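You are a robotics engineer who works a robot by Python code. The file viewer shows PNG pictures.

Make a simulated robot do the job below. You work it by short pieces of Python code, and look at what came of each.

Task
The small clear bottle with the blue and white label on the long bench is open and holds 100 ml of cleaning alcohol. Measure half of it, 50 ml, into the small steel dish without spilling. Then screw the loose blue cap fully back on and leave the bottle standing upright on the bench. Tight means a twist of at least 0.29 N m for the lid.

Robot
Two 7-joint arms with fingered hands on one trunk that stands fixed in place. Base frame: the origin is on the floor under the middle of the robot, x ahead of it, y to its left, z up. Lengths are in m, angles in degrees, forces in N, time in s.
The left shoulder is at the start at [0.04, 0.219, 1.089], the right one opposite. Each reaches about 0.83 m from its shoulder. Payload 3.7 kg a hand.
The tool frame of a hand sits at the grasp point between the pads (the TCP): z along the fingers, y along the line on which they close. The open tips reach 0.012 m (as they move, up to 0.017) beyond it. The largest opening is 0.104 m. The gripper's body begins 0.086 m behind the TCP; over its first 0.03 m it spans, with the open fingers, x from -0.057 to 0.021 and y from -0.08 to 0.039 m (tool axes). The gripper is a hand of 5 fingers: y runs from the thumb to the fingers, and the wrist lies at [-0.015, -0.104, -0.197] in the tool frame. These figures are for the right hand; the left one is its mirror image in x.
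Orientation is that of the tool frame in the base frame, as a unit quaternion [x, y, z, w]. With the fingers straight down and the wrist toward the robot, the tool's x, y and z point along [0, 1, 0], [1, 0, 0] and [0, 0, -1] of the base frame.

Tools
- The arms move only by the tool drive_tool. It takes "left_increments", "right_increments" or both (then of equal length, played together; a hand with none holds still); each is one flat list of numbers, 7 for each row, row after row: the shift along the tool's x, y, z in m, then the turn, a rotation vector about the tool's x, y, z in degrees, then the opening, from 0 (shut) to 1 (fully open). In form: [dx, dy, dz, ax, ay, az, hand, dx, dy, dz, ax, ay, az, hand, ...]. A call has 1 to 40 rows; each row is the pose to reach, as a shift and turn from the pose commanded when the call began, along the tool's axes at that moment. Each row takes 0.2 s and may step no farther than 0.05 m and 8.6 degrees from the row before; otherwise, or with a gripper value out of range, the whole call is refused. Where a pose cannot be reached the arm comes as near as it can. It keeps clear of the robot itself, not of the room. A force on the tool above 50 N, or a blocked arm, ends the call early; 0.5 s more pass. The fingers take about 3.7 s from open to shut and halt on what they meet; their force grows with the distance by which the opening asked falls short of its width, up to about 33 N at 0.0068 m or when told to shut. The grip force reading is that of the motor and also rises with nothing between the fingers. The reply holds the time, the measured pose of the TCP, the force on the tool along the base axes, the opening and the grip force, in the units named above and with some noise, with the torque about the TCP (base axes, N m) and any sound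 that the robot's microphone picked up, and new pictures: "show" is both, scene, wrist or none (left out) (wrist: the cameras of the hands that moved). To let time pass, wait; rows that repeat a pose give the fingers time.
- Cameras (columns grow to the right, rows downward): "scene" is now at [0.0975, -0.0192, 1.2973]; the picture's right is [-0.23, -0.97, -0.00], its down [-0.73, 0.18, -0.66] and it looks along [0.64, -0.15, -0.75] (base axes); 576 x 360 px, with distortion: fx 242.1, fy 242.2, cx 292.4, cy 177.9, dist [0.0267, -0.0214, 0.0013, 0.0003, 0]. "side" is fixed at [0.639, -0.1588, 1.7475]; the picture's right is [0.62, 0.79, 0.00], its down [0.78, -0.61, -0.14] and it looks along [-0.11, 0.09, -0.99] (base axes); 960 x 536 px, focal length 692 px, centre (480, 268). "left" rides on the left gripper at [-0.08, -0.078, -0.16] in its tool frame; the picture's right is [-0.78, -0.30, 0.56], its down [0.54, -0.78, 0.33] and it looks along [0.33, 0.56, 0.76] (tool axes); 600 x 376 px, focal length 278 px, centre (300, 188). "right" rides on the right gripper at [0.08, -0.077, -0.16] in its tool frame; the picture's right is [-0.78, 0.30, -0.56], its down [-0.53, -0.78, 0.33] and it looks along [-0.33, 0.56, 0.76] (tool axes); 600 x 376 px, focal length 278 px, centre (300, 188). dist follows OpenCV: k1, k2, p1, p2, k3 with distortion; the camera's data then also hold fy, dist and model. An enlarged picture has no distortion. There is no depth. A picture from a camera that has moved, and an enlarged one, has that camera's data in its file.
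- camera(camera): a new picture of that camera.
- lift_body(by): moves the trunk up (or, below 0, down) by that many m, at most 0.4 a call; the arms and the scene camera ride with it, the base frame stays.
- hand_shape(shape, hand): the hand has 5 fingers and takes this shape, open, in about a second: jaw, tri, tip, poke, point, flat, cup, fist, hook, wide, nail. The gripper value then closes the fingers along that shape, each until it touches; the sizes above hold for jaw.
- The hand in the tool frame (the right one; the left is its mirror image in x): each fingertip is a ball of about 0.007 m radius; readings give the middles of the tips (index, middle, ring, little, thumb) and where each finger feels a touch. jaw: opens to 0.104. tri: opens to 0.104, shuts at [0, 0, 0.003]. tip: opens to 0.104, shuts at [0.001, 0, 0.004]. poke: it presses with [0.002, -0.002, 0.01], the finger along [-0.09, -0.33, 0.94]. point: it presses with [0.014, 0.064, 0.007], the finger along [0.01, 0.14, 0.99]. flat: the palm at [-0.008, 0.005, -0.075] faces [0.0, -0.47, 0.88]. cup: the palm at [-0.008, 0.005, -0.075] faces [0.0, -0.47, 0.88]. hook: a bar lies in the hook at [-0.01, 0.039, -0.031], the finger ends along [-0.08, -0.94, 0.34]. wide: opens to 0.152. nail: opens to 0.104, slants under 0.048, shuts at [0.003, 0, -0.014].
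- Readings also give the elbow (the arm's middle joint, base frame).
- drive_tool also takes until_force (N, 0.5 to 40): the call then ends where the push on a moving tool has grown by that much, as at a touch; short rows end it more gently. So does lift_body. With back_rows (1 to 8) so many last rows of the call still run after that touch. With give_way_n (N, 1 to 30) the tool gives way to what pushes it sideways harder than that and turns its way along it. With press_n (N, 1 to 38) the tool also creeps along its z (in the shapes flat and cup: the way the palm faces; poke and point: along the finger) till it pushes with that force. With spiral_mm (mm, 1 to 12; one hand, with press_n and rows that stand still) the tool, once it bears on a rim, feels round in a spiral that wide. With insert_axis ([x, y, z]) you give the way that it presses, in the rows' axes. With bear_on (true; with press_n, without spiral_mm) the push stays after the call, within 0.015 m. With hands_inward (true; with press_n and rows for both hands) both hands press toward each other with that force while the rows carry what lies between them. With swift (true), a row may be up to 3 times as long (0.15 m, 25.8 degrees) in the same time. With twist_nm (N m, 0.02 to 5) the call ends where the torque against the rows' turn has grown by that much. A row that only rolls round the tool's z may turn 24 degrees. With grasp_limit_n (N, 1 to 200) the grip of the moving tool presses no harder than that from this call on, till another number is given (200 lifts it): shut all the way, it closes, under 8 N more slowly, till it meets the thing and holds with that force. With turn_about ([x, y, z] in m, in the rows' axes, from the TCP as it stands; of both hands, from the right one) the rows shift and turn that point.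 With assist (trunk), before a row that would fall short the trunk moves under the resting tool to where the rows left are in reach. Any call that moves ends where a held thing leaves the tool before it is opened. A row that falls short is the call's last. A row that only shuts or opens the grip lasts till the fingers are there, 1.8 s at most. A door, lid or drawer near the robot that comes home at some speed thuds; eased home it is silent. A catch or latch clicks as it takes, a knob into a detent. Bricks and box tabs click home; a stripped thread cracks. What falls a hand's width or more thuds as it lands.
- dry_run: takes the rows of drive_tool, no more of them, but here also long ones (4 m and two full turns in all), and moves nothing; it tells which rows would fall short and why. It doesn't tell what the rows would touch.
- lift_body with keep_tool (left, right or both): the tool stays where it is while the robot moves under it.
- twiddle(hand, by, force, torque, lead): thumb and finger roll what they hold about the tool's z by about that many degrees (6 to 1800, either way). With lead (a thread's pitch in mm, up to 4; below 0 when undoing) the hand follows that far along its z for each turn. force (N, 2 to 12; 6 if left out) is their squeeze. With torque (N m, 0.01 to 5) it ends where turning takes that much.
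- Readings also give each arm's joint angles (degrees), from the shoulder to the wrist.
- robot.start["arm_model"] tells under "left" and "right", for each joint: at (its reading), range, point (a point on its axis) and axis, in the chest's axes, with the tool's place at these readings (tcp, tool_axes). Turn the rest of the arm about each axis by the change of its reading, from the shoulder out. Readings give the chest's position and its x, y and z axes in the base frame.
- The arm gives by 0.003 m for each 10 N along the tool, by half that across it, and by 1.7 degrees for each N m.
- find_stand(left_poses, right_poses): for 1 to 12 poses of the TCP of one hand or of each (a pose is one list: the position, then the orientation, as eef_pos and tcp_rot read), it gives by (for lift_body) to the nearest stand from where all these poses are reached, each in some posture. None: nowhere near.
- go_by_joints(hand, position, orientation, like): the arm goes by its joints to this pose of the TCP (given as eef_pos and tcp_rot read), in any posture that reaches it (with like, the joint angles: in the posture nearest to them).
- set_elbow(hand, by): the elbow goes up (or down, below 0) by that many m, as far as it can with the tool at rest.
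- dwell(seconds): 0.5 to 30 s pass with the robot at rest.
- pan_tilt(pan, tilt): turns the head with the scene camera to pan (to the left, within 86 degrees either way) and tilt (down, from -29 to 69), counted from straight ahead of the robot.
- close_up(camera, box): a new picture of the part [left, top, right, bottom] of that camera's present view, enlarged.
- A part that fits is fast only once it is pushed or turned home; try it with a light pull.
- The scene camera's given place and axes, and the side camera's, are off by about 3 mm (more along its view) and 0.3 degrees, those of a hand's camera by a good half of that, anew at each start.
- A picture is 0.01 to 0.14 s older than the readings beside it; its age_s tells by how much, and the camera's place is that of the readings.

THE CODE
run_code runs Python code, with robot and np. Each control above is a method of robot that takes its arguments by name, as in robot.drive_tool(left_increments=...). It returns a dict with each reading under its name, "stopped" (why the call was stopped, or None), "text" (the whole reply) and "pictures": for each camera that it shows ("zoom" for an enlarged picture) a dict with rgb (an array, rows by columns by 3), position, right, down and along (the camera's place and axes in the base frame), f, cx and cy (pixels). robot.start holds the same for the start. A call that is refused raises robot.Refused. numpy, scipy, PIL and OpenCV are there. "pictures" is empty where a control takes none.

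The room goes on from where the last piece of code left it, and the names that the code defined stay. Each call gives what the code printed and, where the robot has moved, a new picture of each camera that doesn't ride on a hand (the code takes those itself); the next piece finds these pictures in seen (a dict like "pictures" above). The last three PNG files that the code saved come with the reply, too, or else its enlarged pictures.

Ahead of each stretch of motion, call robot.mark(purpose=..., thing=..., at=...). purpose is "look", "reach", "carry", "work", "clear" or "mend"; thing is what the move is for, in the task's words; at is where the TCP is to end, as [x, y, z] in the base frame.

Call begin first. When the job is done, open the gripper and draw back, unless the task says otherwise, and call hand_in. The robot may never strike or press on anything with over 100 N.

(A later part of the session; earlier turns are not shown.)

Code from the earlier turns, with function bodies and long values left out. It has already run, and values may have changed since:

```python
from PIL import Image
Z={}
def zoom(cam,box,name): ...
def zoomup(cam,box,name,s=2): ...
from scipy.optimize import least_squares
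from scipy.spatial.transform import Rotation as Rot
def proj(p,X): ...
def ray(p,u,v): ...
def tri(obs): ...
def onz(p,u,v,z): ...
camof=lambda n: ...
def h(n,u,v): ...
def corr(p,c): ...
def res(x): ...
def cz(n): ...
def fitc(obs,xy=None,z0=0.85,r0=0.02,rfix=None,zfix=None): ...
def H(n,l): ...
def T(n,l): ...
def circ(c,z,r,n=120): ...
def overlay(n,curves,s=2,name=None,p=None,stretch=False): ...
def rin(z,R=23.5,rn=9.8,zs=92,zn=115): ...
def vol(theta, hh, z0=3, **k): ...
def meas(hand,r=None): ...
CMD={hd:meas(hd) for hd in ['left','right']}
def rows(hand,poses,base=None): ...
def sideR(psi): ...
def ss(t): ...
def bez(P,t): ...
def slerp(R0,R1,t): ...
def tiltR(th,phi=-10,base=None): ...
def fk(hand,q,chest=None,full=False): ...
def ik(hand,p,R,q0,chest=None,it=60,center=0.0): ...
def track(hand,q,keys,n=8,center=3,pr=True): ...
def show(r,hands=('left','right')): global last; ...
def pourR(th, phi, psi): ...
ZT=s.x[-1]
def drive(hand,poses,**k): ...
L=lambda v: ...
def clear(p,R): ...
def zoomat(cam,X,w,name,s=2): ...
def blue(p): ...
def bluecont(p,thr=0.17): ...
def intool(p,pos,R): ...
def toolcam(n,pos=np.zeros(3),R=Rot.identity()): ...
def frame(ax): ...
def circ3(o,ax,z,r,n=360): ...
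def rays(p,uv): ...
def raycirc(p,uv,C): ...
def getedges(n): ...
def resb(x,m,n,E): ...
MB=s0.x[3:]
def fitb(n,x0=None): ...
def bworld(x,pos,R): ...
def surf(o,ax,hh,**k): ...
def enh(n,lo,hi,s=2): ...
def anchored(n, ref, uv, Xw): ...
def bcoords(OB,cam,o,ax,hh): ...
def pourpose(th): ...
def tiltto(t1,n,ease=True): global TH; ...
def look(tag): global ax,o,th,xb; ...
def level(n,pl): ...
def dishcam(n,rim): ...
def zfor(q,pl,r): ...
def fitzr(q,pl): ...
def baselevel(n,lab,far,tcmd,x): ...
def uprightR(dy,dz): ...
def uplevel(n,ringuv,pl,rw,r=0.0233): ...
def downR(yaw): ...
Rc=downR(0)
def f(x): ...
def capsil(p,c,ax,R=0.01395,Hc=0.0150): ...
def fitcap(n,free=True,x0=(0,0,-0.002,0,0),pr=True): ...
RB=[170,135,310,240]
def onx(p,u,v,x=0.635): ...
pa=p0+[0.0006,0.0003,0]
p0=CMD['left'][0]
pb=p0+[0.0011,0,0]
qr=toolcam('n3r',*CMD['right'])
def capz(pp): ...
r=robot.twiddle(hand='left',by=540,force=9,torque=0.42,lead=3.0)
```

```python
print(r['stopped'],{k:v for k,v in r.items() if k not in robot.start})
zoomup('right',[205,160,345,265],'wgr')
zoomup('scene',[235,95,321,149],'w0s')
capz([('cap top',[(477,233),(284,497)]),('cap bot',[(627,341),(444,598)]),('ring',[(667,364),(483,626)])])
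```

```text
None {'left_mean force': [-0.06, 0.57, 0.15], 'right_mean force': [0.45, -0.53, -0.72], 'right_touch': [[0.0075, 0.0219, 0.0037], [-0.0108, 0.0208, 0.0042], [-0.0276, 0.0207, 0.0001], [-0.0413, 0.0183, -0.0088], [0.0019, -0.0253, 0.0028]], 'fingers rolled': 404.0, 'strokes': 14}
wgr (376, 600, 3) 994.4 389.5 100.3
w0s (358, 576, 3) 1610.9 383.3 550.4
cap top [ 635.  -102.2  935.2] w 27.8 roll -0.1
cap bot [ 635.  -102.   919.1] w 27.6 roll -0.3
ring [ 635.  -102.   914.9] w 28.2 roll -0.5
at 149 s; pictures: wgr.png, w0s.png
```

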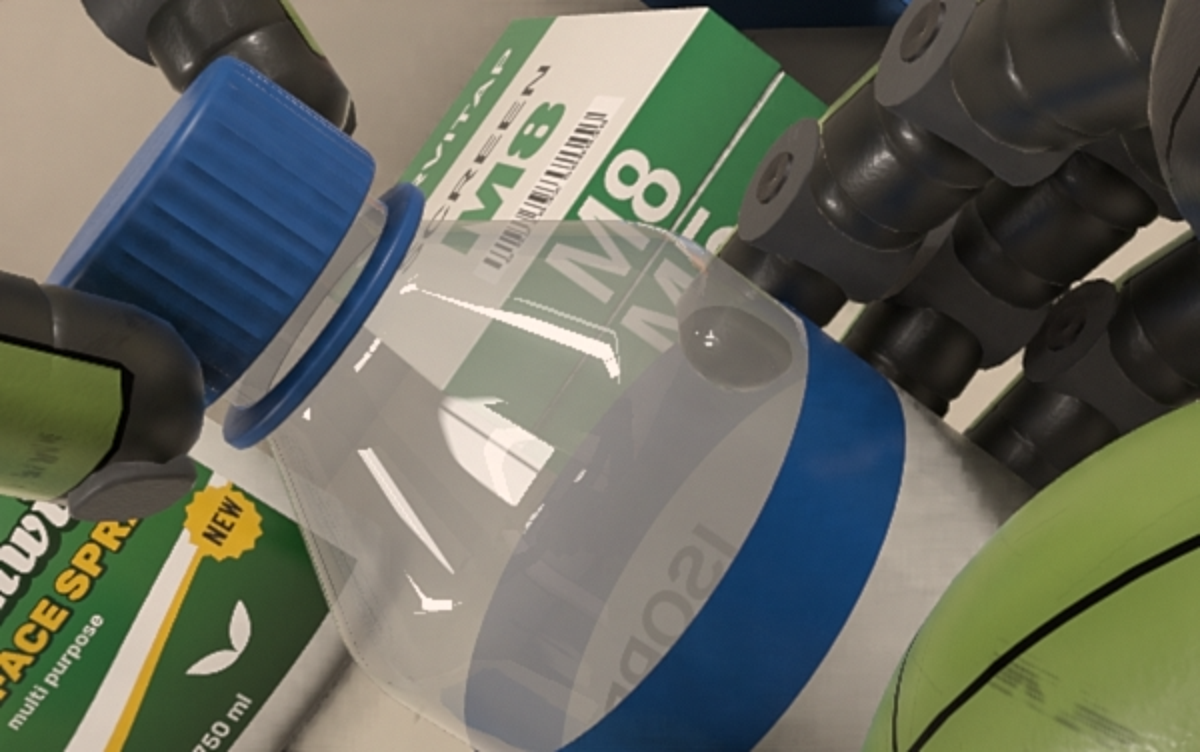

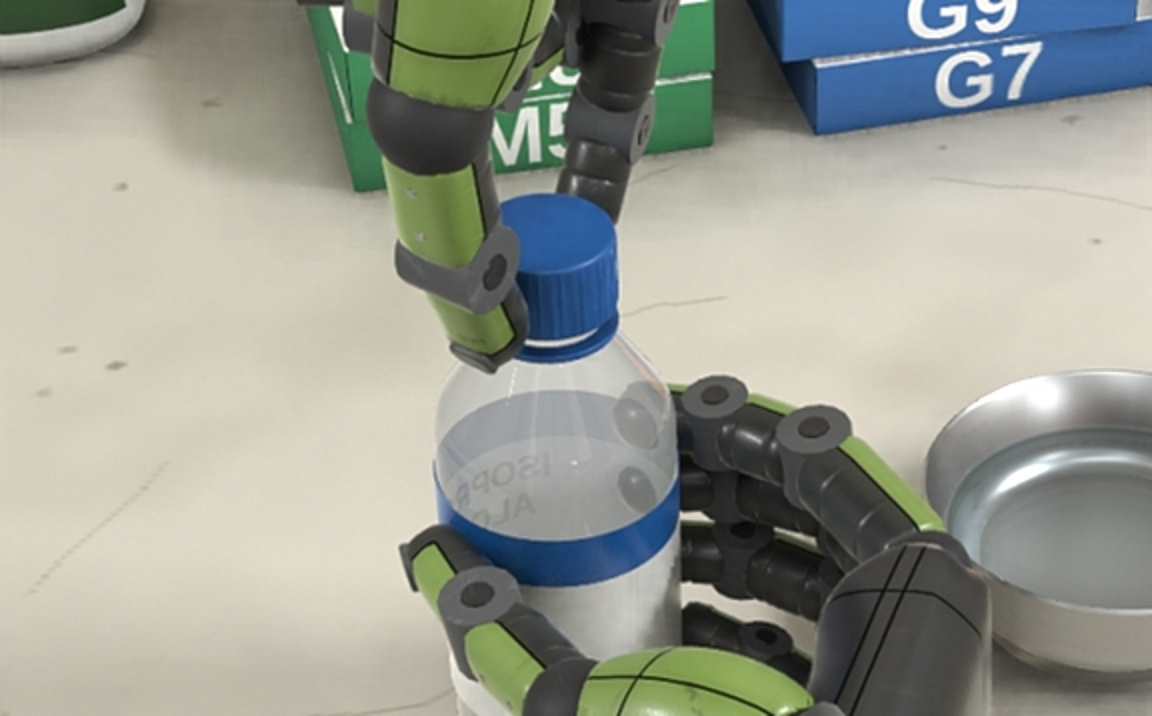

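```python
robot.mark(purpose='work',thing='blue cap',at=[0.637,-0.1005,0.933])
print(robot.dry_run(left_increments=[-0.0015,0,0,0,0,10,0.3,-0.0015,0,0,0,0,20,0.3,-0.0015,0,0,0,0,25,0.3,-0.0015,0,0,0,0,30,0.3])['text'])
r=robot.drive_tool(left_increments=[-0.0015,0,0,0,0,0,0.3,-0.0015,0,0,0,0,0,0.0],grasp_limit_n=200);show(r);print(r['left_fingertips'])
ims=[robot.close_up(camera='right',box=[195,158,295,221])['pictures']['zoom']['rgb']]
for k in range(3):
    r=robot.drive_tool(left_increments=[0,0,0,0,0,3,0,0,0,0,0,0,6,0],grasp_limit_n=200);last=r
    print(r['stopped'],r['left_wrist_torque'],r['right_wrist_torque'],r['left_wrist_force'],r['left_gripper_force'],r['left_fingertips'][0],r['left_fingertips'][4])
    ims.append(robot.close_up(camera='right',box=[195,158,295,221])['pictures']['zoom']['rgb'])
    if r['stopped'] or abs(r['left_wrist_torque'][2])>0.38: break
while len(ims)<4: ims.append(ims[-1]*0)
Image.fromarray(np.vstack([np.hstack(ims[:2]),np.hstack(ims[2:])])).save('seq.png');print(r['text'])
```

```text
every row is in reach
left fingertips at the last pose, as now bent (base frame): [[0.645, -0.121, 0.929], [0.644, -0.095, 0.986], [0.658, -0.086, 0.993], [0.668, -0.08, 0.999], [0.626, -0.08, 0.93]]
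t 150.8 stopped None
left [0.6368, -0.1007, 0.9334] [0.9, 0.436, 0.003, -0.001] F [-0.3, 1.6, 0.2] T [0.01, -0.02, 0.03] w 0.0184 gf 24.3 q [84.6, -4.6, -65.4, 46.9, 62.0, -67.6, 9.7]
right [0.6345, -0.1036, 0.8699] [0.687, 0.196, 0.679, -0.17] F [-0.3, -2.0, 0.6] T [0.06, 0.02, -0.05] w 0.0353 gf 24.6 q [83.7, 22.3, -127.4, 92.8, -14.5, -84.8, -142.9]
  left_touch [[-0.0022, 0.0131, 0.0035], None, None, None, [-0.0016, -0.0131, 0.0028]]
  right_touch [[0.0076, 0.0219, 0.0034], [-0.0107, 0.0215, 0.0043], [-0.0276, 0.0207, -0.0008], [-0.0411, 0.0177, -0.0088], [0.0018, -0.026, 0.0036]]
  left joints allow a turn about the tool's z of [20.0, -60.0]
[[-0.0005, 0.0173, 0.0032], [0.0075, -0.0044, -0.0543], [0.0249, -0.0072, -0.0614], [0.0357, -0.0078, -0.0669], [0.0001, -0.0177, 0.0033]]
None [0.02, -0.02, -0.03] [0.0, -0.06, 0.01] [0.7, 0.6, -1.0] 29.5 [-0.0005, 0.0173, 0.0032] [-0.0004, -0.019, 0.0024]
None [-0.04, -0.02, 0.1] [0.05, 0.02, -0.08] [0.7, 0.1, 0.9] 33.5 [-0.0005, 0.0173, 0.0032] [-0.0017, -0.0181, 0.0034]
None [0.01, -0.02, 0.15] [0.07, 0.03, -0.17] [0.1, 2.5, 0.7] 33.1 [0.0007, 0.0181, 0.0037] [-0.0037, -0.0175, 0.0019]
time: 153.5
left_eef_pos: [0.6376, -0.1018, 0.9336]
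left_tcp_rot: [0.957, 0.29, 0.001, 0.001]
left_wrist_force: [0.1, 2.5, 0.7]
left_wrist_torque: [0.01, -0.02, 0.15]
left_grip_width: 0.0186
left_gripper_force: 33.1
left_shape: tip
left_fingertips: [[0.0007, 0.0181, 0.0037], [0.0084, -0.0017, -0.0586], [0.0252, -0.0041, -0.0659], [0.0369, -0.0062, -0.0708], [-0.0037, -0.0175, 0.0019]]
left_touch: [[0.0, 0.0136, 0.0031], -, -, -, [-0.0038, -0.0128, 0.0018]]
left_joint angles: [87.9, -6.2, -69.2, 35.7, 82.2, -64.6, -17.9]
left_elbow: [0.3529, 0.1661, 1.0848]
right_eef_pos: [0.6352, -0.1031, 0.8695]
right_tcp_rot: [0.688, 0.195, 0.679, -0.168]
right_wrist_force: [0.3, -1.7, 1.6]
right_wrist_torque: [0.07, 0.03, -0.17]
right_grip_width: 0.0353
right_gripper_force: 25.0
right_shape: jaw
right_fingertips: [[0.0038, 0.0258, 0.004], [-0.0119, 0.0259, 0.0033], [-0.0282, 0.0257, -0.0002], [-0.0414, 0.022, -0.0128], [0.0022, -0.0314, 0.0025]]
right_touch: [[0.0063, 0.0225, 0.0042], [-0.011, 0.0207, 0.0035], [-0.0275, 0.0212, 0.0], [-0.041, 0.0166, -0.0095], [0.0017, -0.0264, 0.0035]]
right_joint angles: [83.6, 22.2, -127.3, 92.7, -14.4, -85.0, -143.0]
right_elbow: [0.3336, -0.3236, 1.0465]
left joints allow a turn about the tool's z of: [10.0, -80.0]
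trunk travel left (down, up): [-0.327, 0.145]
chest position: [0.0019, -0.0007, 1.09]
chest axes: [[1.0, 0.0, -0.0027], [0.0, 1.0, 0.0009], [0.0027, -0.0009, 1.0]]
head pan, tilt: [-13.5, 48.7]
at 154 s; pictures: scene, side, seq.png
```

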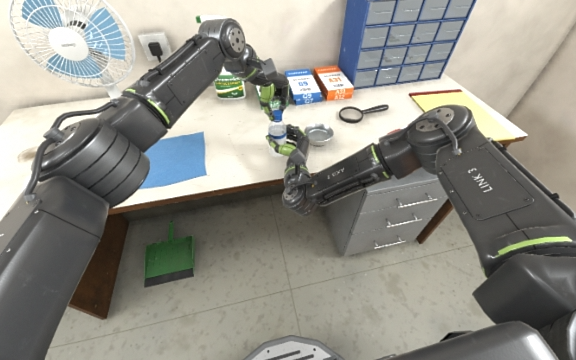

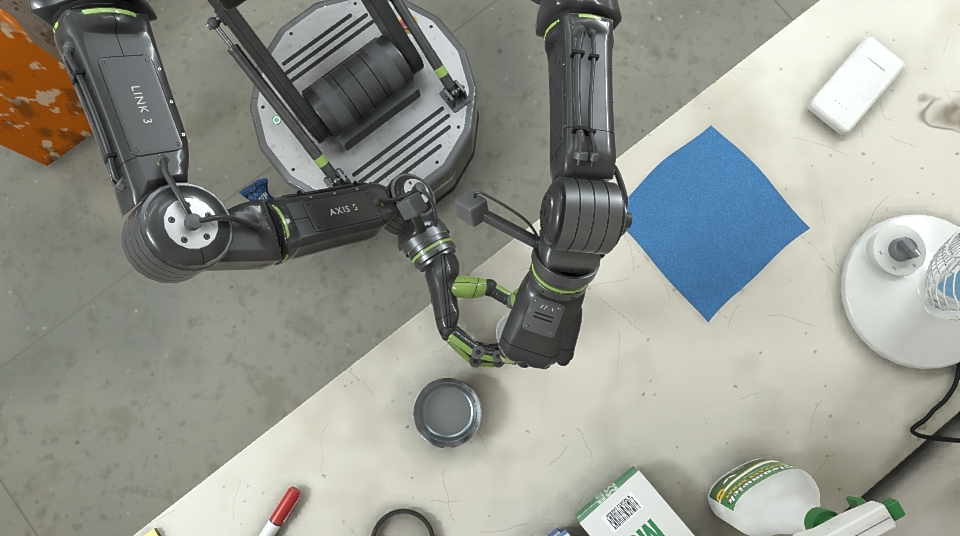

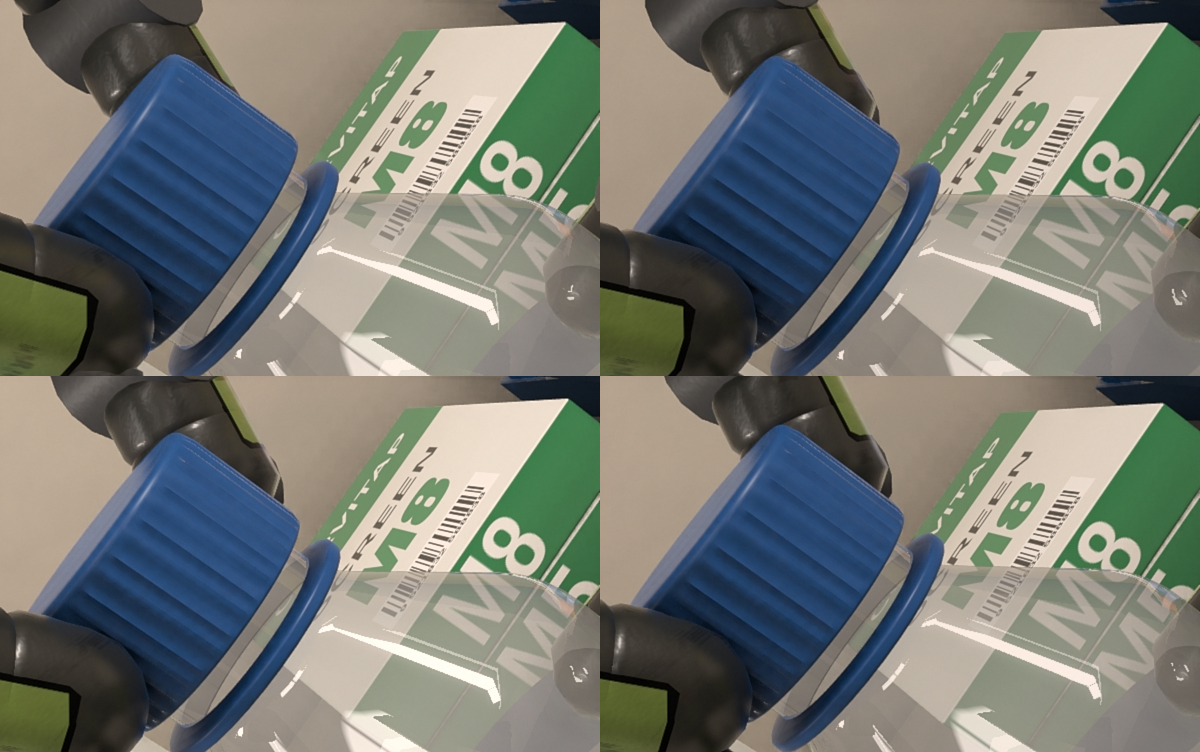

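```python
print(robot.dry_run(left_increments=[0,0,0,0,0,8,0,0,0,0,0,0,12,0,0,0,0,0,0,16,0,0,0,0,0,0,20,0])['text'])
pr_,Rr_=CMD['right']
def ccw(a):  # about the bottle's upright axis, which runs through the TCP
    return [0.,0.,0.]+[float(x) for x in Rr_.inv().apply([0,0,a])]+[0.0]
print(robot.dry_run(right_increments=ccw(8)+ccw(16))['text'])
ims=[];RT=0
for k in range(4):
    r=robot.drive_tool(left_increments=[0,0,0,0,0,1.3,0,0,0,0,0,0,2.6,0],right_increments=ccw(1.7)+ccw(3.4));last=r;RT+=3.4
    print(r['stopped'],r['left_wrist_torque'],r['right_wrist_torque'],r['left_wrist_force'],r['left_gripper_force'],r['right_gripper_force'],r['left_fingertips'][0],r['left_fingertips'][4],r.get('sound'))
    ims.append(robot.close_up(camera='right',box=[195,158,295,221])['pictures']['zoom']['rgb'])
    tq=(r['left_wrist_torque'][2]-r['right_wrist_torque'][2])/2
    if r['stopped'] or tq>0.38 or tq<0.1: break
CMD['right']=(pr_,Rot.from_rotvec([0,0,np.radians(RT)])*Rr_)
while len(ims)<4: ims.append(ims[-1]*0)
Image.fromarray(np.vstack([np.hstack(ims[:2]),np.hstack(ims[2:])])).save('seq.png');print(r['text'])
```

```text
left hand would fall short: row 3, 4 (row 3: the arm is stretched; short by 0.001 m and 4.0 degrees; no clear posture reaches the last pose from here; it does with the tool turned by [7.0, -29.0, 0.0] degrees about the base axes; with assist the robot looks for a place from which the rows are in reach)
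left fingertips at the last pose, as now bent (base frame): [[0.641, -0.118, 0.929], [0.644, -0.097, 0.992], [0.66, -0.091, 0.999], [0.671, -0.086, 1.004], [0.629, -0.085, 0.931]]
every row is in reach
right fingertips at the last pose, as now bent (base frame): [[0.657, -0.117, 0.875], [0.657, -0.118, 0.859], [0.654, -0.122, 0.842], [0.643, -0.129, 0.828], [0.615, -0.079, 0.87]]
None [0.04, 0.01, 0.25] [0.11, 0.06, -0.33] [-0.8, 3.4, 0.4] 33.3 25.2 [0.0007, 0.0181, 0.0037] [-0.0049, -0.0175, 0.0035] None
None [0.02, -0.07, 0.27] [0.14, 0.08, -0.28] [0.1, 1.8, 1.5] 32.9 24.8 [-0.0001, 0.0172, 0.0044] [-0.0031, -0.0166, 0.0023] None
None [0.03, -0.02, 0.34] [0.1, 0.02, -0.34] [-0.3, 2.9, -0.8] 33.2 25.7 [-0.0001, 0.0172, 0.0044] [-0.0023, -0.0168, 0.0019] None
stopped in row 2 (left hand): the held thing left the tool; the commanded pose is now the measured one [0.01, 0.01, 0.0] [-0.15, -0.28, 0.0] [5.2, -3.3, -2.0] 33.1 24.9 [-0.0053, -0.013, -0.0069] [0.0042, 0.0118, -0.0076] None
time: 157.3
left_eef_pos: [0.6399, -0.1032, 0.9343]
left_tcp_rot: [0.98, 0.2, 0.003, 0.002]
left_wrist_force: [5.2, -3.3, -2.0]
left_wrist_torque: [0.01, 0.01, 0.0]
left_grip_width: 0.0124
left_gripper_force: 33.1
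left_shape: tip
left_fingertips: [[-0.0053, -0.013, -0.0069], [0.0078, -0.001, -0.0579], [0.0252, -0.0041, -0.0659], [0.0369, -0.0062, -0.0708], [0.0042, 0.0118, -0.0076]]
left_touch: [[-0.0064, -0.0136, -0.0039], -, -, -, -]
left_joint angles: [91.8, -14.2, -70.2, 15.2, 95.5, -67.3, -41.9]
left_elbow: [0.3436, 0.1224, 1.1057]
right_eef_pos: [0.6294, -0.0936, 0.8744]
right_tcp_rot: [0.651, 0.29, 0.656, -0.249]
right_wrist_force: [-4.5, 1.6, 1.6]
right_wrist_torque: [-0.15, -0.28, 0.0]
right_grip_width: 0.0352
right_gripper_force: 24.9
right_shape: jaw
right_fingertips: [[0.0077, 0.0215, 0.0029], [-0.0104, 0.0242, 0.0027], [-0.0279, 0.0253, -0.0004], [-0.0416, 0.0223, -0.012], [-0.003, -0.0343, 0.0032]]
right_touch: [[0.0058, 0.0171, 0.0029], [-0.0108, 0.019, 0.0035], [-0.0279, 0.0208, -0.0001], [-0.0427, 0.0175, -0.0098], [-0.0034, -0.0295, 0.0033]]
right_joint angles: [83.7, 29.8, -127.0, 94.5, -30.1, -70.0, -140.3]
right_elbow: [0.3222, -0.3631, 1.0469]
left joints allow a turn about the tool's z of: [0.0, -90.0]
right joints allow a turn about the tool's z of: [100.0, -90.0]
trunk travel left (down, up): [-0.326, 0.145]
chest position: [0.0039, -0.0028, 1.0883]
chest axes: [[1.0, -0.0001, -0.0033], [0.0001, 1.0, 0.0016], [0.0033, -0.0016, 1.0]]
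head pan, tilt: [-13.5, 48.7]
stopped in row 2 (left hand): the held thing left the tool; the commanded pose is now the measured one
at 157 s; pictures: scene, side, seq.png
```

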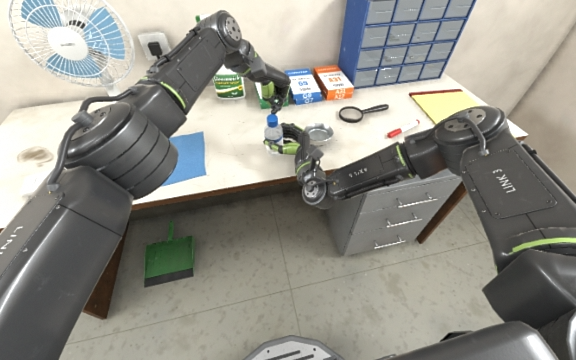

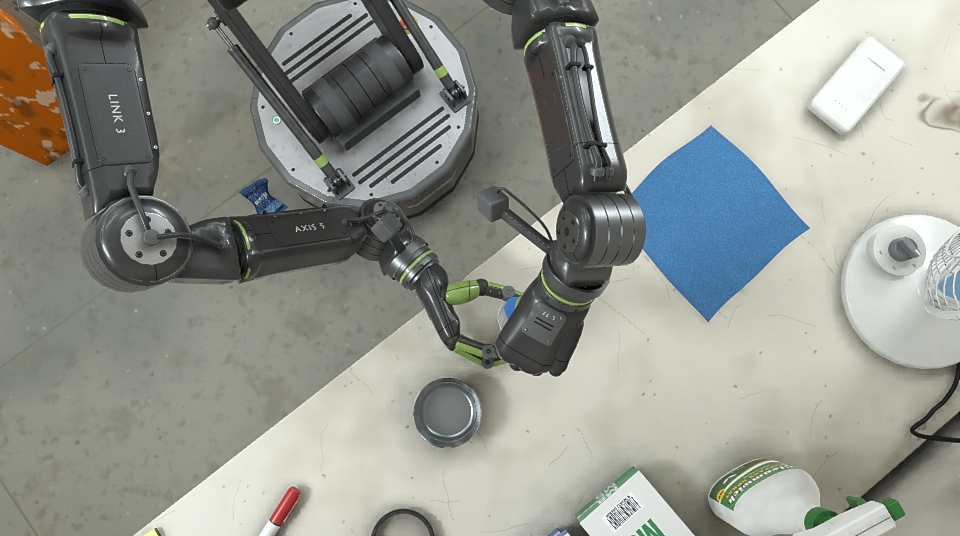

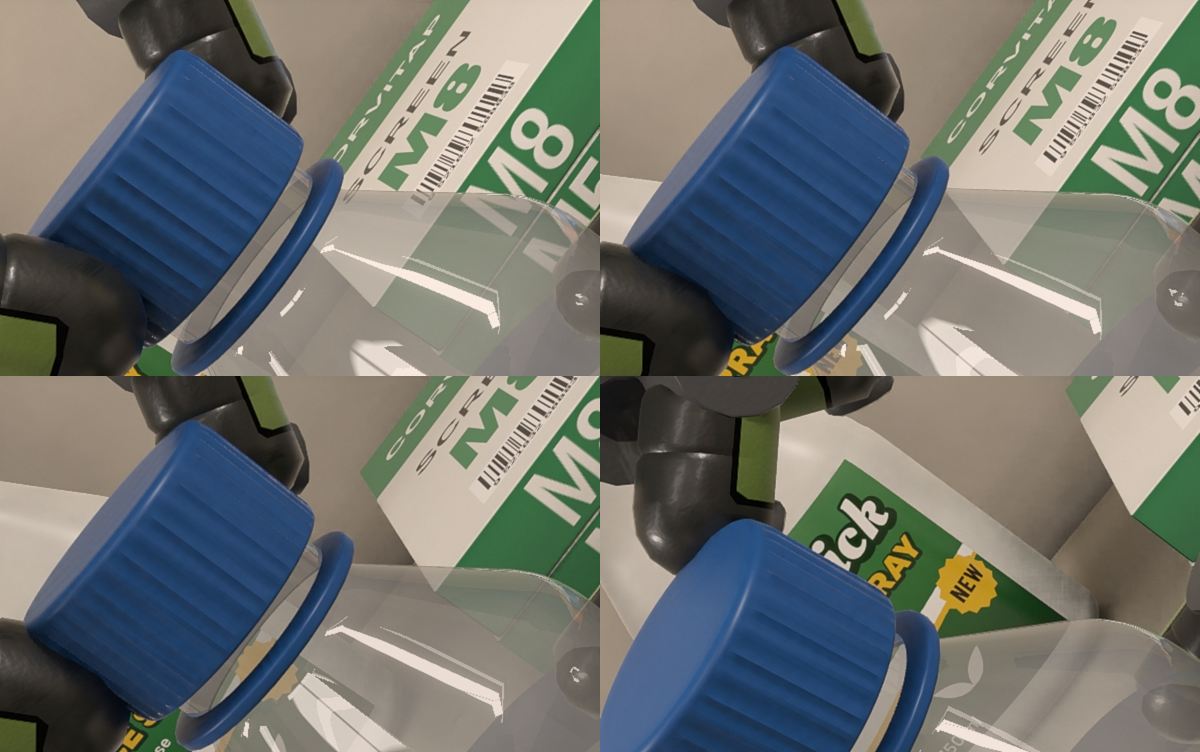

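```python
zoomup('right',[130,120,400,290],'m0r')
zoomup('left',[215,155,405,275],'m0l')
zoomup('scene',[225,92,335,161],'m0s')
```

```text
m0r (376, 600, 3) 614.2 377.4 150.4
m0l (376, 600, 3) 870.1 268.7 103.4
m0s (358, 576, 3) 1261.0 352.3 446.5
at 158 s; pictures: m0r.png, m0l.png, m0s.png
```

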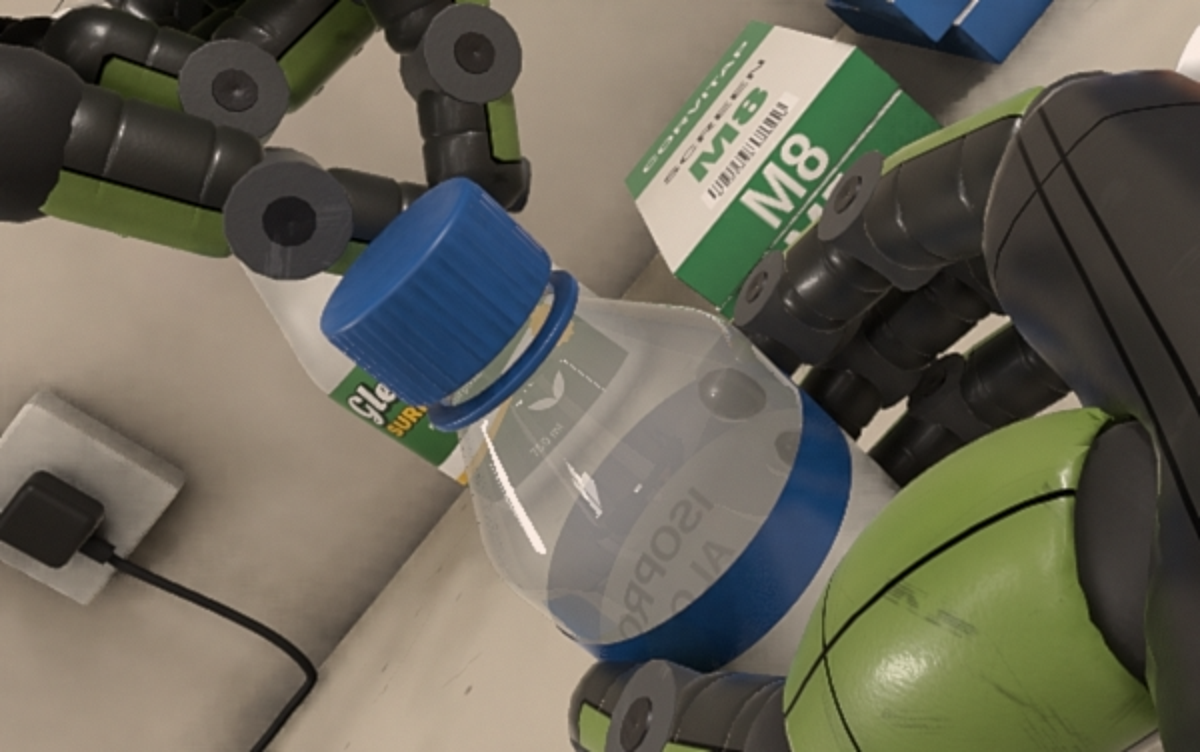

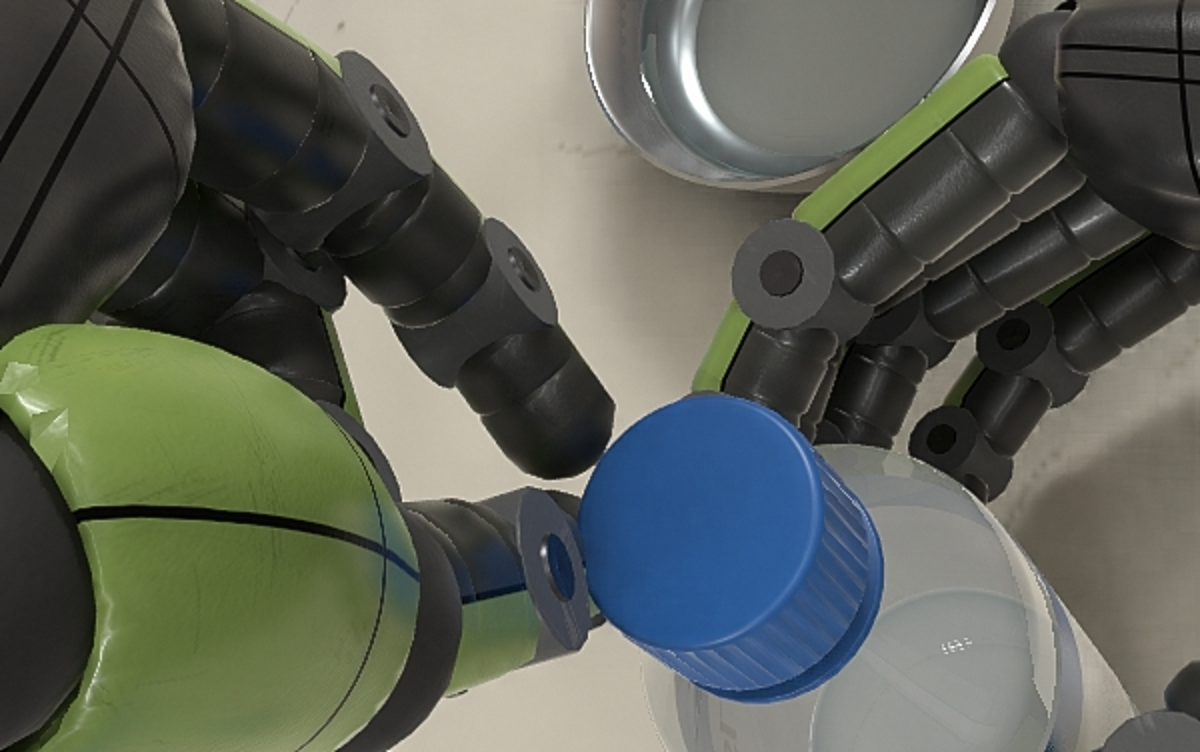

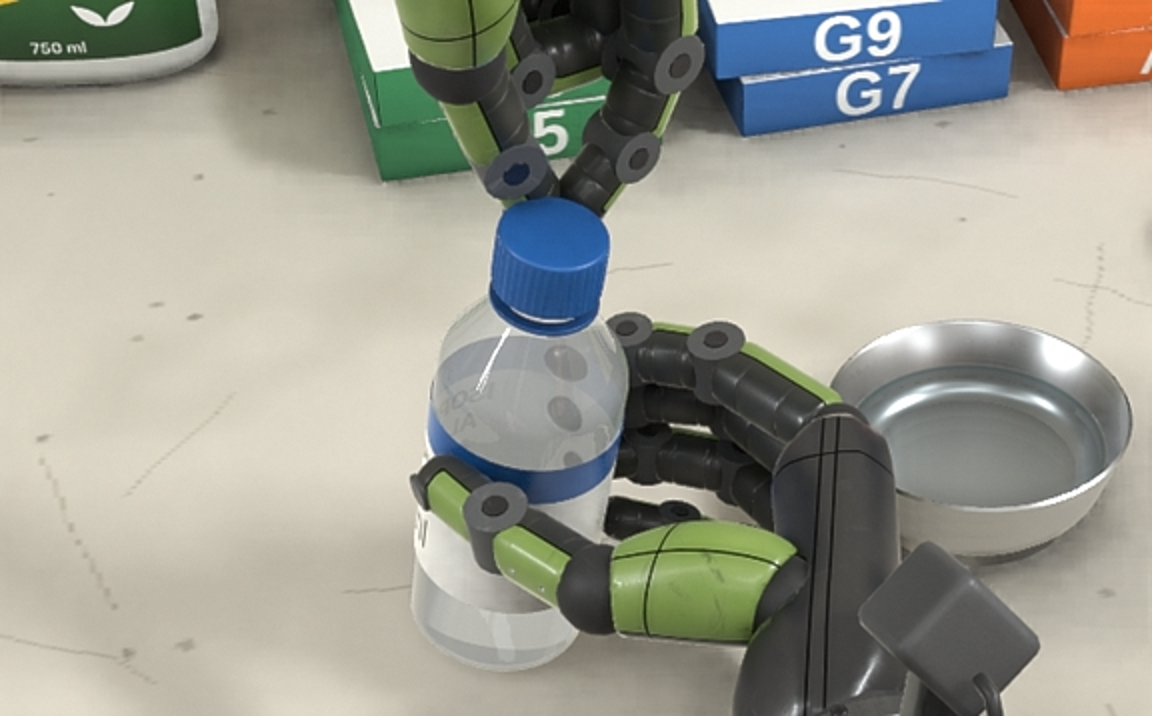

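```python
r=robot.dwell(seconds=0.5);show(r);print(r['left_fingertips'],r['right_fingertips'])
zoom('right',[200,165,380,278],'m1r')
def fitb2(n,x0,pr=True):
    p=toolcam(n);cs=[c for c in bluecont(Z[n]) if len(c)>800]
    ax0=np.array([1,x0[3],x0[4]]);ax0/=np.linalg.norm(ax0)
    cp=proj(p,x0[:3]+ax0*0.127)[0];bp=proj(p,x0[:3]+ax0*0.065)[0]
    cap=max([c for c in cs if np.linalg.norm(c.mean(0)-cp)<70],key=len)[::6];band=min(cs,key=lambda c:np.linalg.norm(c.mean(0)-bp))[::6]
    band=band[band[:,1]<372]
    from scipy.spatial import ConvexHull
    def f(x):
        ax=np.array([1,x[3],x[4]]);ax/=np.linalg.norm(ax);o=x[:3]
        E=capsil(p,o+ax*x[5],-ax,0.0138,0.0153);d1=(cap@E[:,:2].T+E[:,2]).max(1)*0.16/p['f']
        d2=raycirc(p,cap,circ3(o,ax,MB[0],0.014-MB[1],720))-MB[1]
        r2=np.minimum(raycirc(p,band,circ3(o,ax,0.0808,MB[3],2500)),raycirc(p,band,circ3(o,ax,MB[2],MB[3],2500)))
        return np.r_[np.minimum(d1,d2),r2]*1000
    x=np.array(x0,float)
    for fs in [3,0.6,0.12]:
        s=least_squares(f,x,x_scale=[1e-3]*3+[.01]*2+[1e-3],loss='cauchy',f_scale=fs);x=s.x
    print(n,(x[:3]*1000).round(1),np.degrees(np.arctan(x[3:5])).round(2),'cap top',round(x[5]*1000,2),np.median(abs(s.fun)).round(3))
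    ax=np.array([1,x[3],x[4]]);overlay(n,[circ3(x[:3],ax,z,r_,50) for z,r_ in [(x[5],0.0135),(MB[0],0.014),(0.0808,0.0254),(MB[2],0.0254)]],p=p)
    return x
xm=fitb2('m1r',np.array([-0.068,-0.004,0.012,0.0,-0.2,0.1362]))
o,ax=bworld(xm,*meas('right'));print('base',o,'axis',ax,'cap',o+ax*0.129,'lowest',o[2]-0.023*np.hypot(*ax[:2])-ZT)
```

```text
t 159.0 stopped None
left [0.6388, -0.1026, 0.9354] [0.98, 0.201, 0.002, 0.001] F [1.9, -0.4, 0.8] T [0.04, 0.04, -0.01] w 0.0091 gf 15.8 q [91.7, -13.5, -70.4, 16.8, 95.2, -67.4, -40.8]
right [0.6309, -0.096, 0.8732] [0.652, 0.285, 0.657, -0.249] F [-2.3, 0.3, -1.3] T [-0.06, -0.2, 0.0] w 0.0358 gf 24.9 q [83.6, 29.9, -126.9, 94.3, -29.8, -70.0, -140.0]
  left_mean force [2.44, -0.81, 0.36]
  right_mean force [-2.53, 0.91, -0.55]
  right_touch [[0.0065, 0.0224, 0.0027], [-0.0121, 0.0218, 0.0041], [-0.0281, 0.0203, -0.0008], None, [0.0038, -0.027, 0.0033]]
[[-0.0026, 0.0117, 0.0024], [0.0093, -0.0029, -0.0484], [0.0258, -0.0079, -0.0556], [0.0355, -0.0079, -0.0634], [0.0055, 0.0017, 0.0007]] [[0.0057, 0.0264, 0.0023], [-0.0112, 0.0263, 0.0042], [-0.0281, 0.0252, 0.0003], [-0.0421, 0.0213, -0.0119], [0.0043, -0.031, 0.0027]]
m1r (376, 600, 3) 924.0 333.3 76.5
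m1r [-67.   -4.8  11.6] [  3.3 -10.1] cap top 136.4 0.073
base [ 0.63754158 -0.08742119  0.80588717] axis [-0.11088783 -0.11915672  0.98666386] cap [ 0.62323705 -0.10279241  0.93316681] lowest 0.0017326652581682866
at 159 s; pictures: scene, side, m1r.png, m1r_o.png
```

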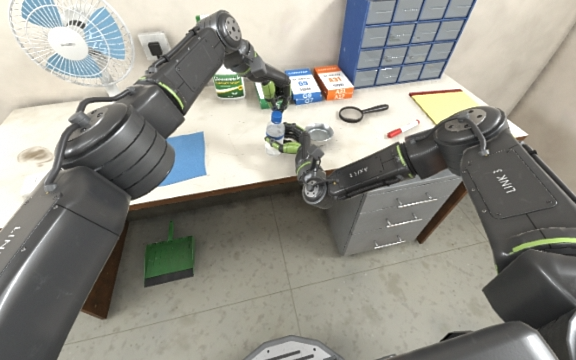

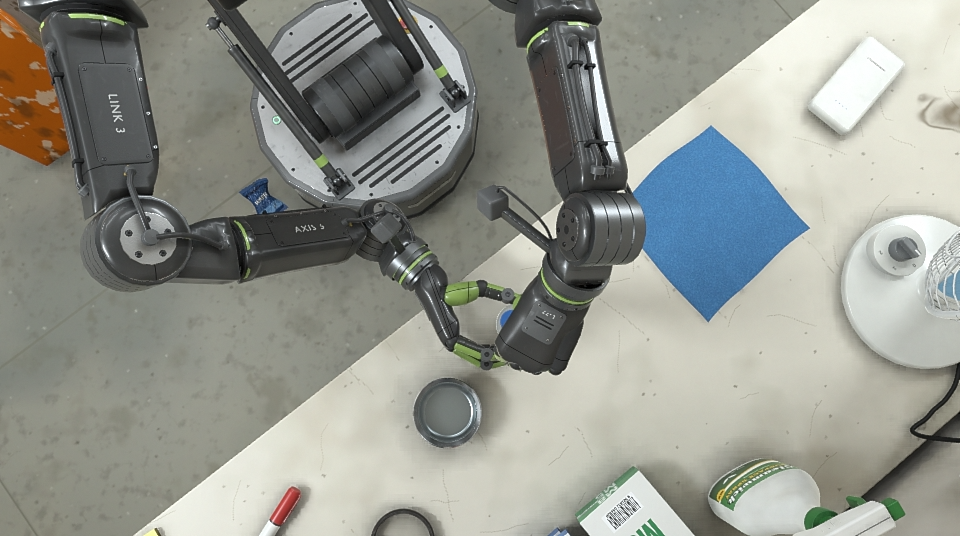

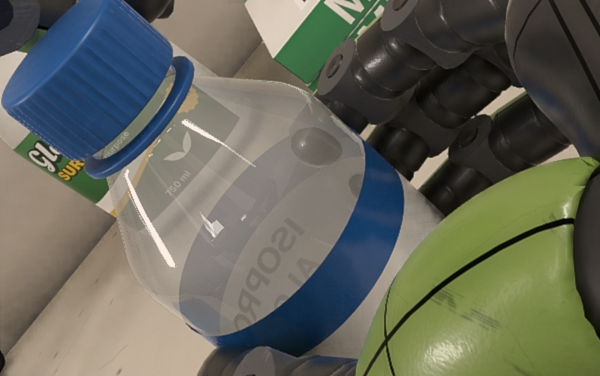

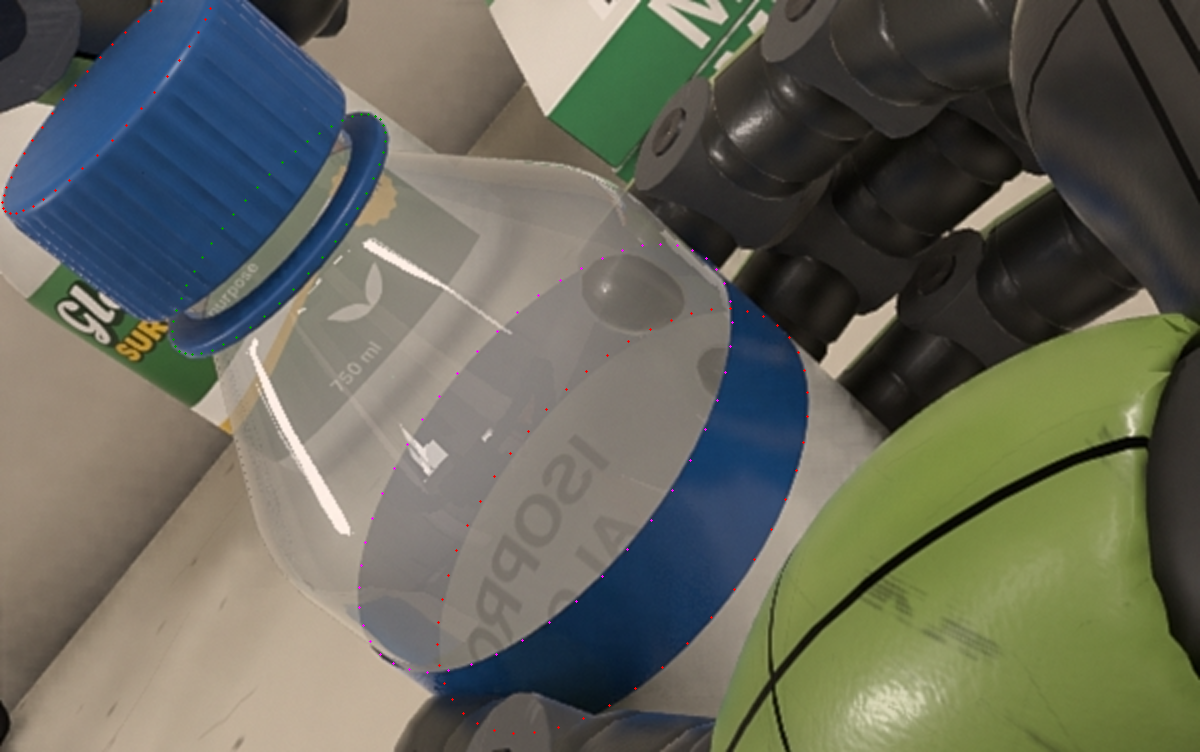

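```python
CMD['left']=meas('left');p0,R0=CMD['left'];Ph=np.array([0.636,-0.100,0.972]);R10=downR(10)
robot.mark(purpose='mend',thing='blue cap',at=L(Ph))
N=15;path=[]
for i in range(1,N+1):
    t=i/N;tr=np.clip((i-3)/(N-3),0,1);tr=0.5*tr+0.5*ss(tr)
    path.append((bez([p0,p0+[0.017,0.006,0.02],Ph+[0.008,0.002,0],Ph],t),slerp(R0,R10,tr*0.94+0.06*min(1,i/3)),0.0 if i<6 else min(0.5,0.06*(i-5))))
d=robot.dry_run(left_increments=rows('left',path));print(d['text'])
if 'every row' in d['text']:
    r=drive('left',path);show(r,['right'])
    zoom('right',[185,145,375,264],'m2r')
    xm=fitb2('m2r',np.array([-0.068,-0.004,0.008,0.05,-0.12,0.1362]))
    o,ax=bworld(xm,*meas('right'));print('base',o,'axis',ax,'cap',o+ax*0.129,'lowest',o[2]-0.023*np.hypot(*ax[:2])-ZT)
```

```text
every row is in reach
left fingertips at the last pose, as now bent (base frame): [[0.647, -0.1, 0.969], [0.63, -0.092, 1.02], [0.623, -0.076, 1.027], [0.62, -0.066, 1.034], [0.636, -0.095, 0.97]]
t 162.4 stopped None
left [0.6339, -0.1014, 0.9731] [0.644, 0.765, 0.0, 0.0] F [0.3, 0.4, 0.6] T [-0.02, 0.0, 0.0] w 0.049 gf 0.0 q [102.3, -14.4, -97.1, 39.3, 71.9, -76.5, 66.5]
  right_touch [[0.0059, 0.0219, 0.0031], [-0.0122, 0.0224, 0.0035], [-0.0272, 0.0217, -0.0001], [-0.0421, 0.0169, -0.0101], [0.0005, -0.0267, 0.0024]]
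  left joints allow a turn about the tool's z of [70.0, -10.0]
t 162.4 stopped None
right [0.6314, -0.0969, 0.8732] [0.654, 0.285, 0.655, -0.249] F [0.1, 0.3, -1.4] T [0.03, -0.01, -0.02] w 0.0354 gf 24.8 q [83.7, 30.0, -126.8, 94.3, -29.5, -69.7, -140.0]
  right_touch [[0.0059, 0.0219, 0.0031], [-0.0122, 0.0224, 0.0035], [-0.0272, 0.0217, -0.0001], [-0.0421, 0.0169, -0.0101], [0.0005, -0.0267, 0.0024]]
  left joints allow a turn about the tool's z of [70.0, -10.0]
m2r (376, 600, 3) 876.9 363.2 135.9
m2r [-69.7  -1.2   9.5] [ 0.91 -7.64] cap top 136.58 0.046
base [ 0.6388406  -0.09265765  0.80334264] axis [-0.10428387 -0.05799936  0.99285495] cap [ 0.62538798 -0.10013957  0.93142093] lowest 0.00018734107730489225
at 162 s; pictures: scene, side, m2r.png, m2r_o.png
```

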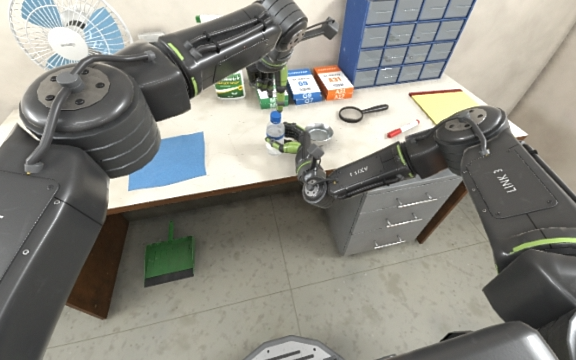

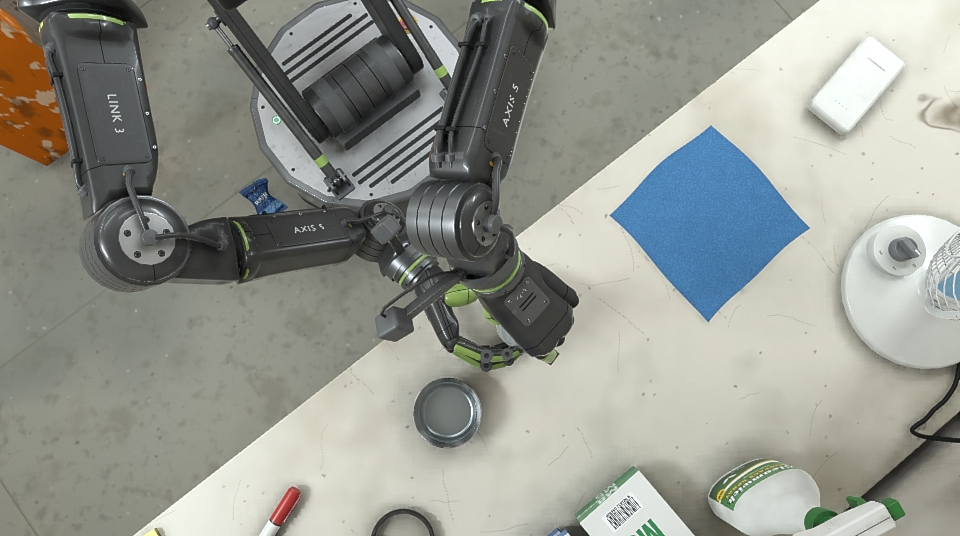

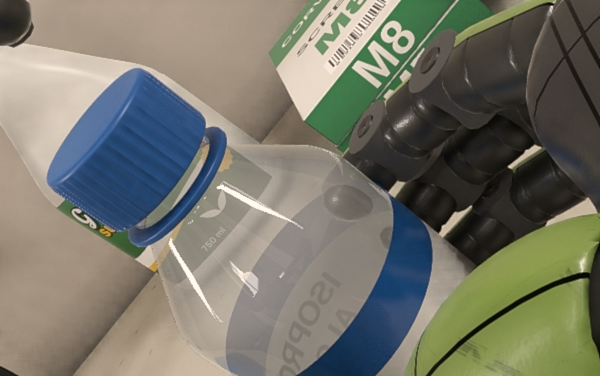

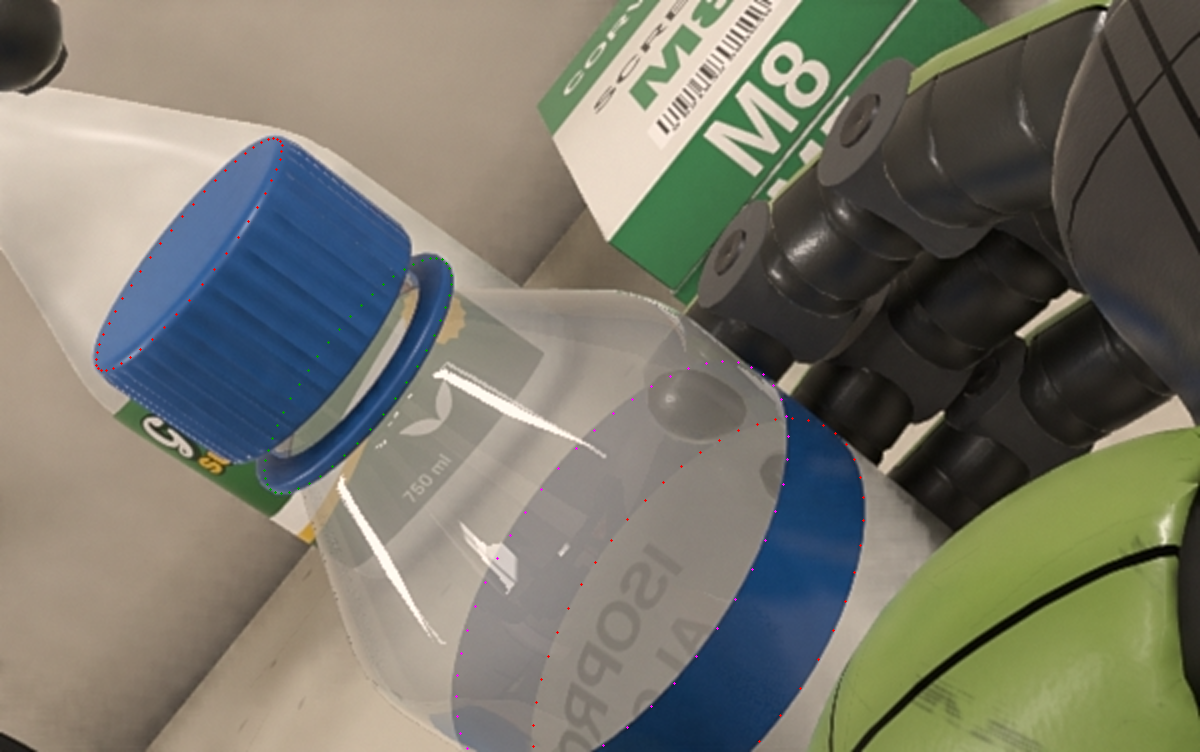

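```python
CMD['right']=meas('right');p0,R0=CMD['right']
a=np.array([1,xm[3]+np.radians(0.2),xm[4]+np.radians(0.1)]);a/=np.linalg.norm(a);v=np.cross(a,[1,0,0]);v*=np.arcsin(np.linalg.norm(v))/np.linalg.norm(v)
R1=sideR(34)*Rot.from_rotvec(v)
b0=p0+R0.apply(xm[:3]);b1=np.array([0.636,-0.097,ZT+0.003])
P1=b1-R1.apply(xm[:3])
robot.mark(purpose='mend',thing='small clear bottle',at=L(P1-[0,0,0.004]))
N=6;path=[]
for i in range(1,N+1):
    t=ss(i/N);R=slerp(R0,R1,t);path.append((b0+(b1-b0)*t+[0,0,0.003*np.sin(np.pi*i/N)]-R.apply(xm[:3]),R,0.0))
path+=[(P1-[0,0,d],R1,0.0) for d in [0.0012,0.0022,0.003,0.0038,0.0046,0.0052]]
r=drive('right',path,until_force=6,grasp_limit_n=32)
robot.mark(purpose='mend',thing='blue cap',at=[0.636,-0.097,0.934])
r=robot.hand_shape(shape='tri',hand='left');show(r);print(r['left_fingertips'])
zoom('right',[185,145,375,264],'m3r')
xm=fitb2('m3r',xm)
o,ax=bworld(xm,*meas('right'));print('base',o,'axis',ax,'cap',o+ax*0.129,'lowest',o[2]-0.023*np.hypot(*ax[:2])-ZT)
zoomup('left',[235,175,385,285],'m3l')
```

```text
t 164.9 stopped None
right [0.6352, -0.0964, 0.8697] [0.716, 0.226, 0.635, -0.184] F [-0.1, 0.1, 0.0] T [-0.05, 0.01, 0.0] w 0.0353 gf 32.5 q [84.4, 26.1, -123.4, 96.0, -13.2, -77.4, -150.8]
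  right_touch [[0.0043, 0.022, 0.0039], [-0.0122, 0.0218, 0.0041], [-0.0284, 0.0222, 0.0003], [-0.0426, 0.017, -0.0099], [0.0011, -0.0259, 0.0036]]
  right joints allow a turn about the tool's z of [320.0, -60.0]
t 165.8 stopped None
left [0.6338, -0.101, 0.9729] [0.644, 0.765, -0.001, -0.001] F [-0.2, 0.1, -1.3] T [-0.05, 0.01, -0.01] w 0.0943 gf 0.1 q [102.3, -14.4, -97.1, 39.2, 71.9, -76.4, 66.3]
right [0.6354, -0.0961, 0.8695] [0.715, 0.227, 0.635, -0.184] F [0.5, -0.9, 0.1] T [-0.05, -0.01, -0.02] w 0.0353 gf 32.8 q [84.4, 26.1, -123.4, 95.9, -13.2, -77.4, -150.8]
  right_touch [[0.0054, 0.0218, 0.0037], [-0.012, 0.0219, 0.0044], [-0.0276, 0.0215, -0.0002], [-0.0417, 0.0163, -0.011], [0.0011, -0.0264, 0.0028]]
[[-0.0081, 0.0541, 0.0033], [0.009, 0.0552, 0.0041], [0.026, -0.0071, -0.0545], [0.0368, -0.0084, -0.0619], [0.0005, -0.0594, 0.0026]]
m3r (376, 600, 3) 876.9 363.2 135.9
m3r [-75.2  -2.    9.9] [ 3.67 -3.3 ] cap top 138.61 0.128
base [ 0.63565152 -0.09581296  0.79364582] axis [0.07829927 0.00586367 0.99691266] cap [ 0.64575213 -0.09505655  0.92224755] lowest -0.008570871637841204
m3l (376, 600, 3) 949.2 265.8 44.4
at 168 s; pictures: scene, side, m3r.png, m3r_o.png, m3l.png
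```

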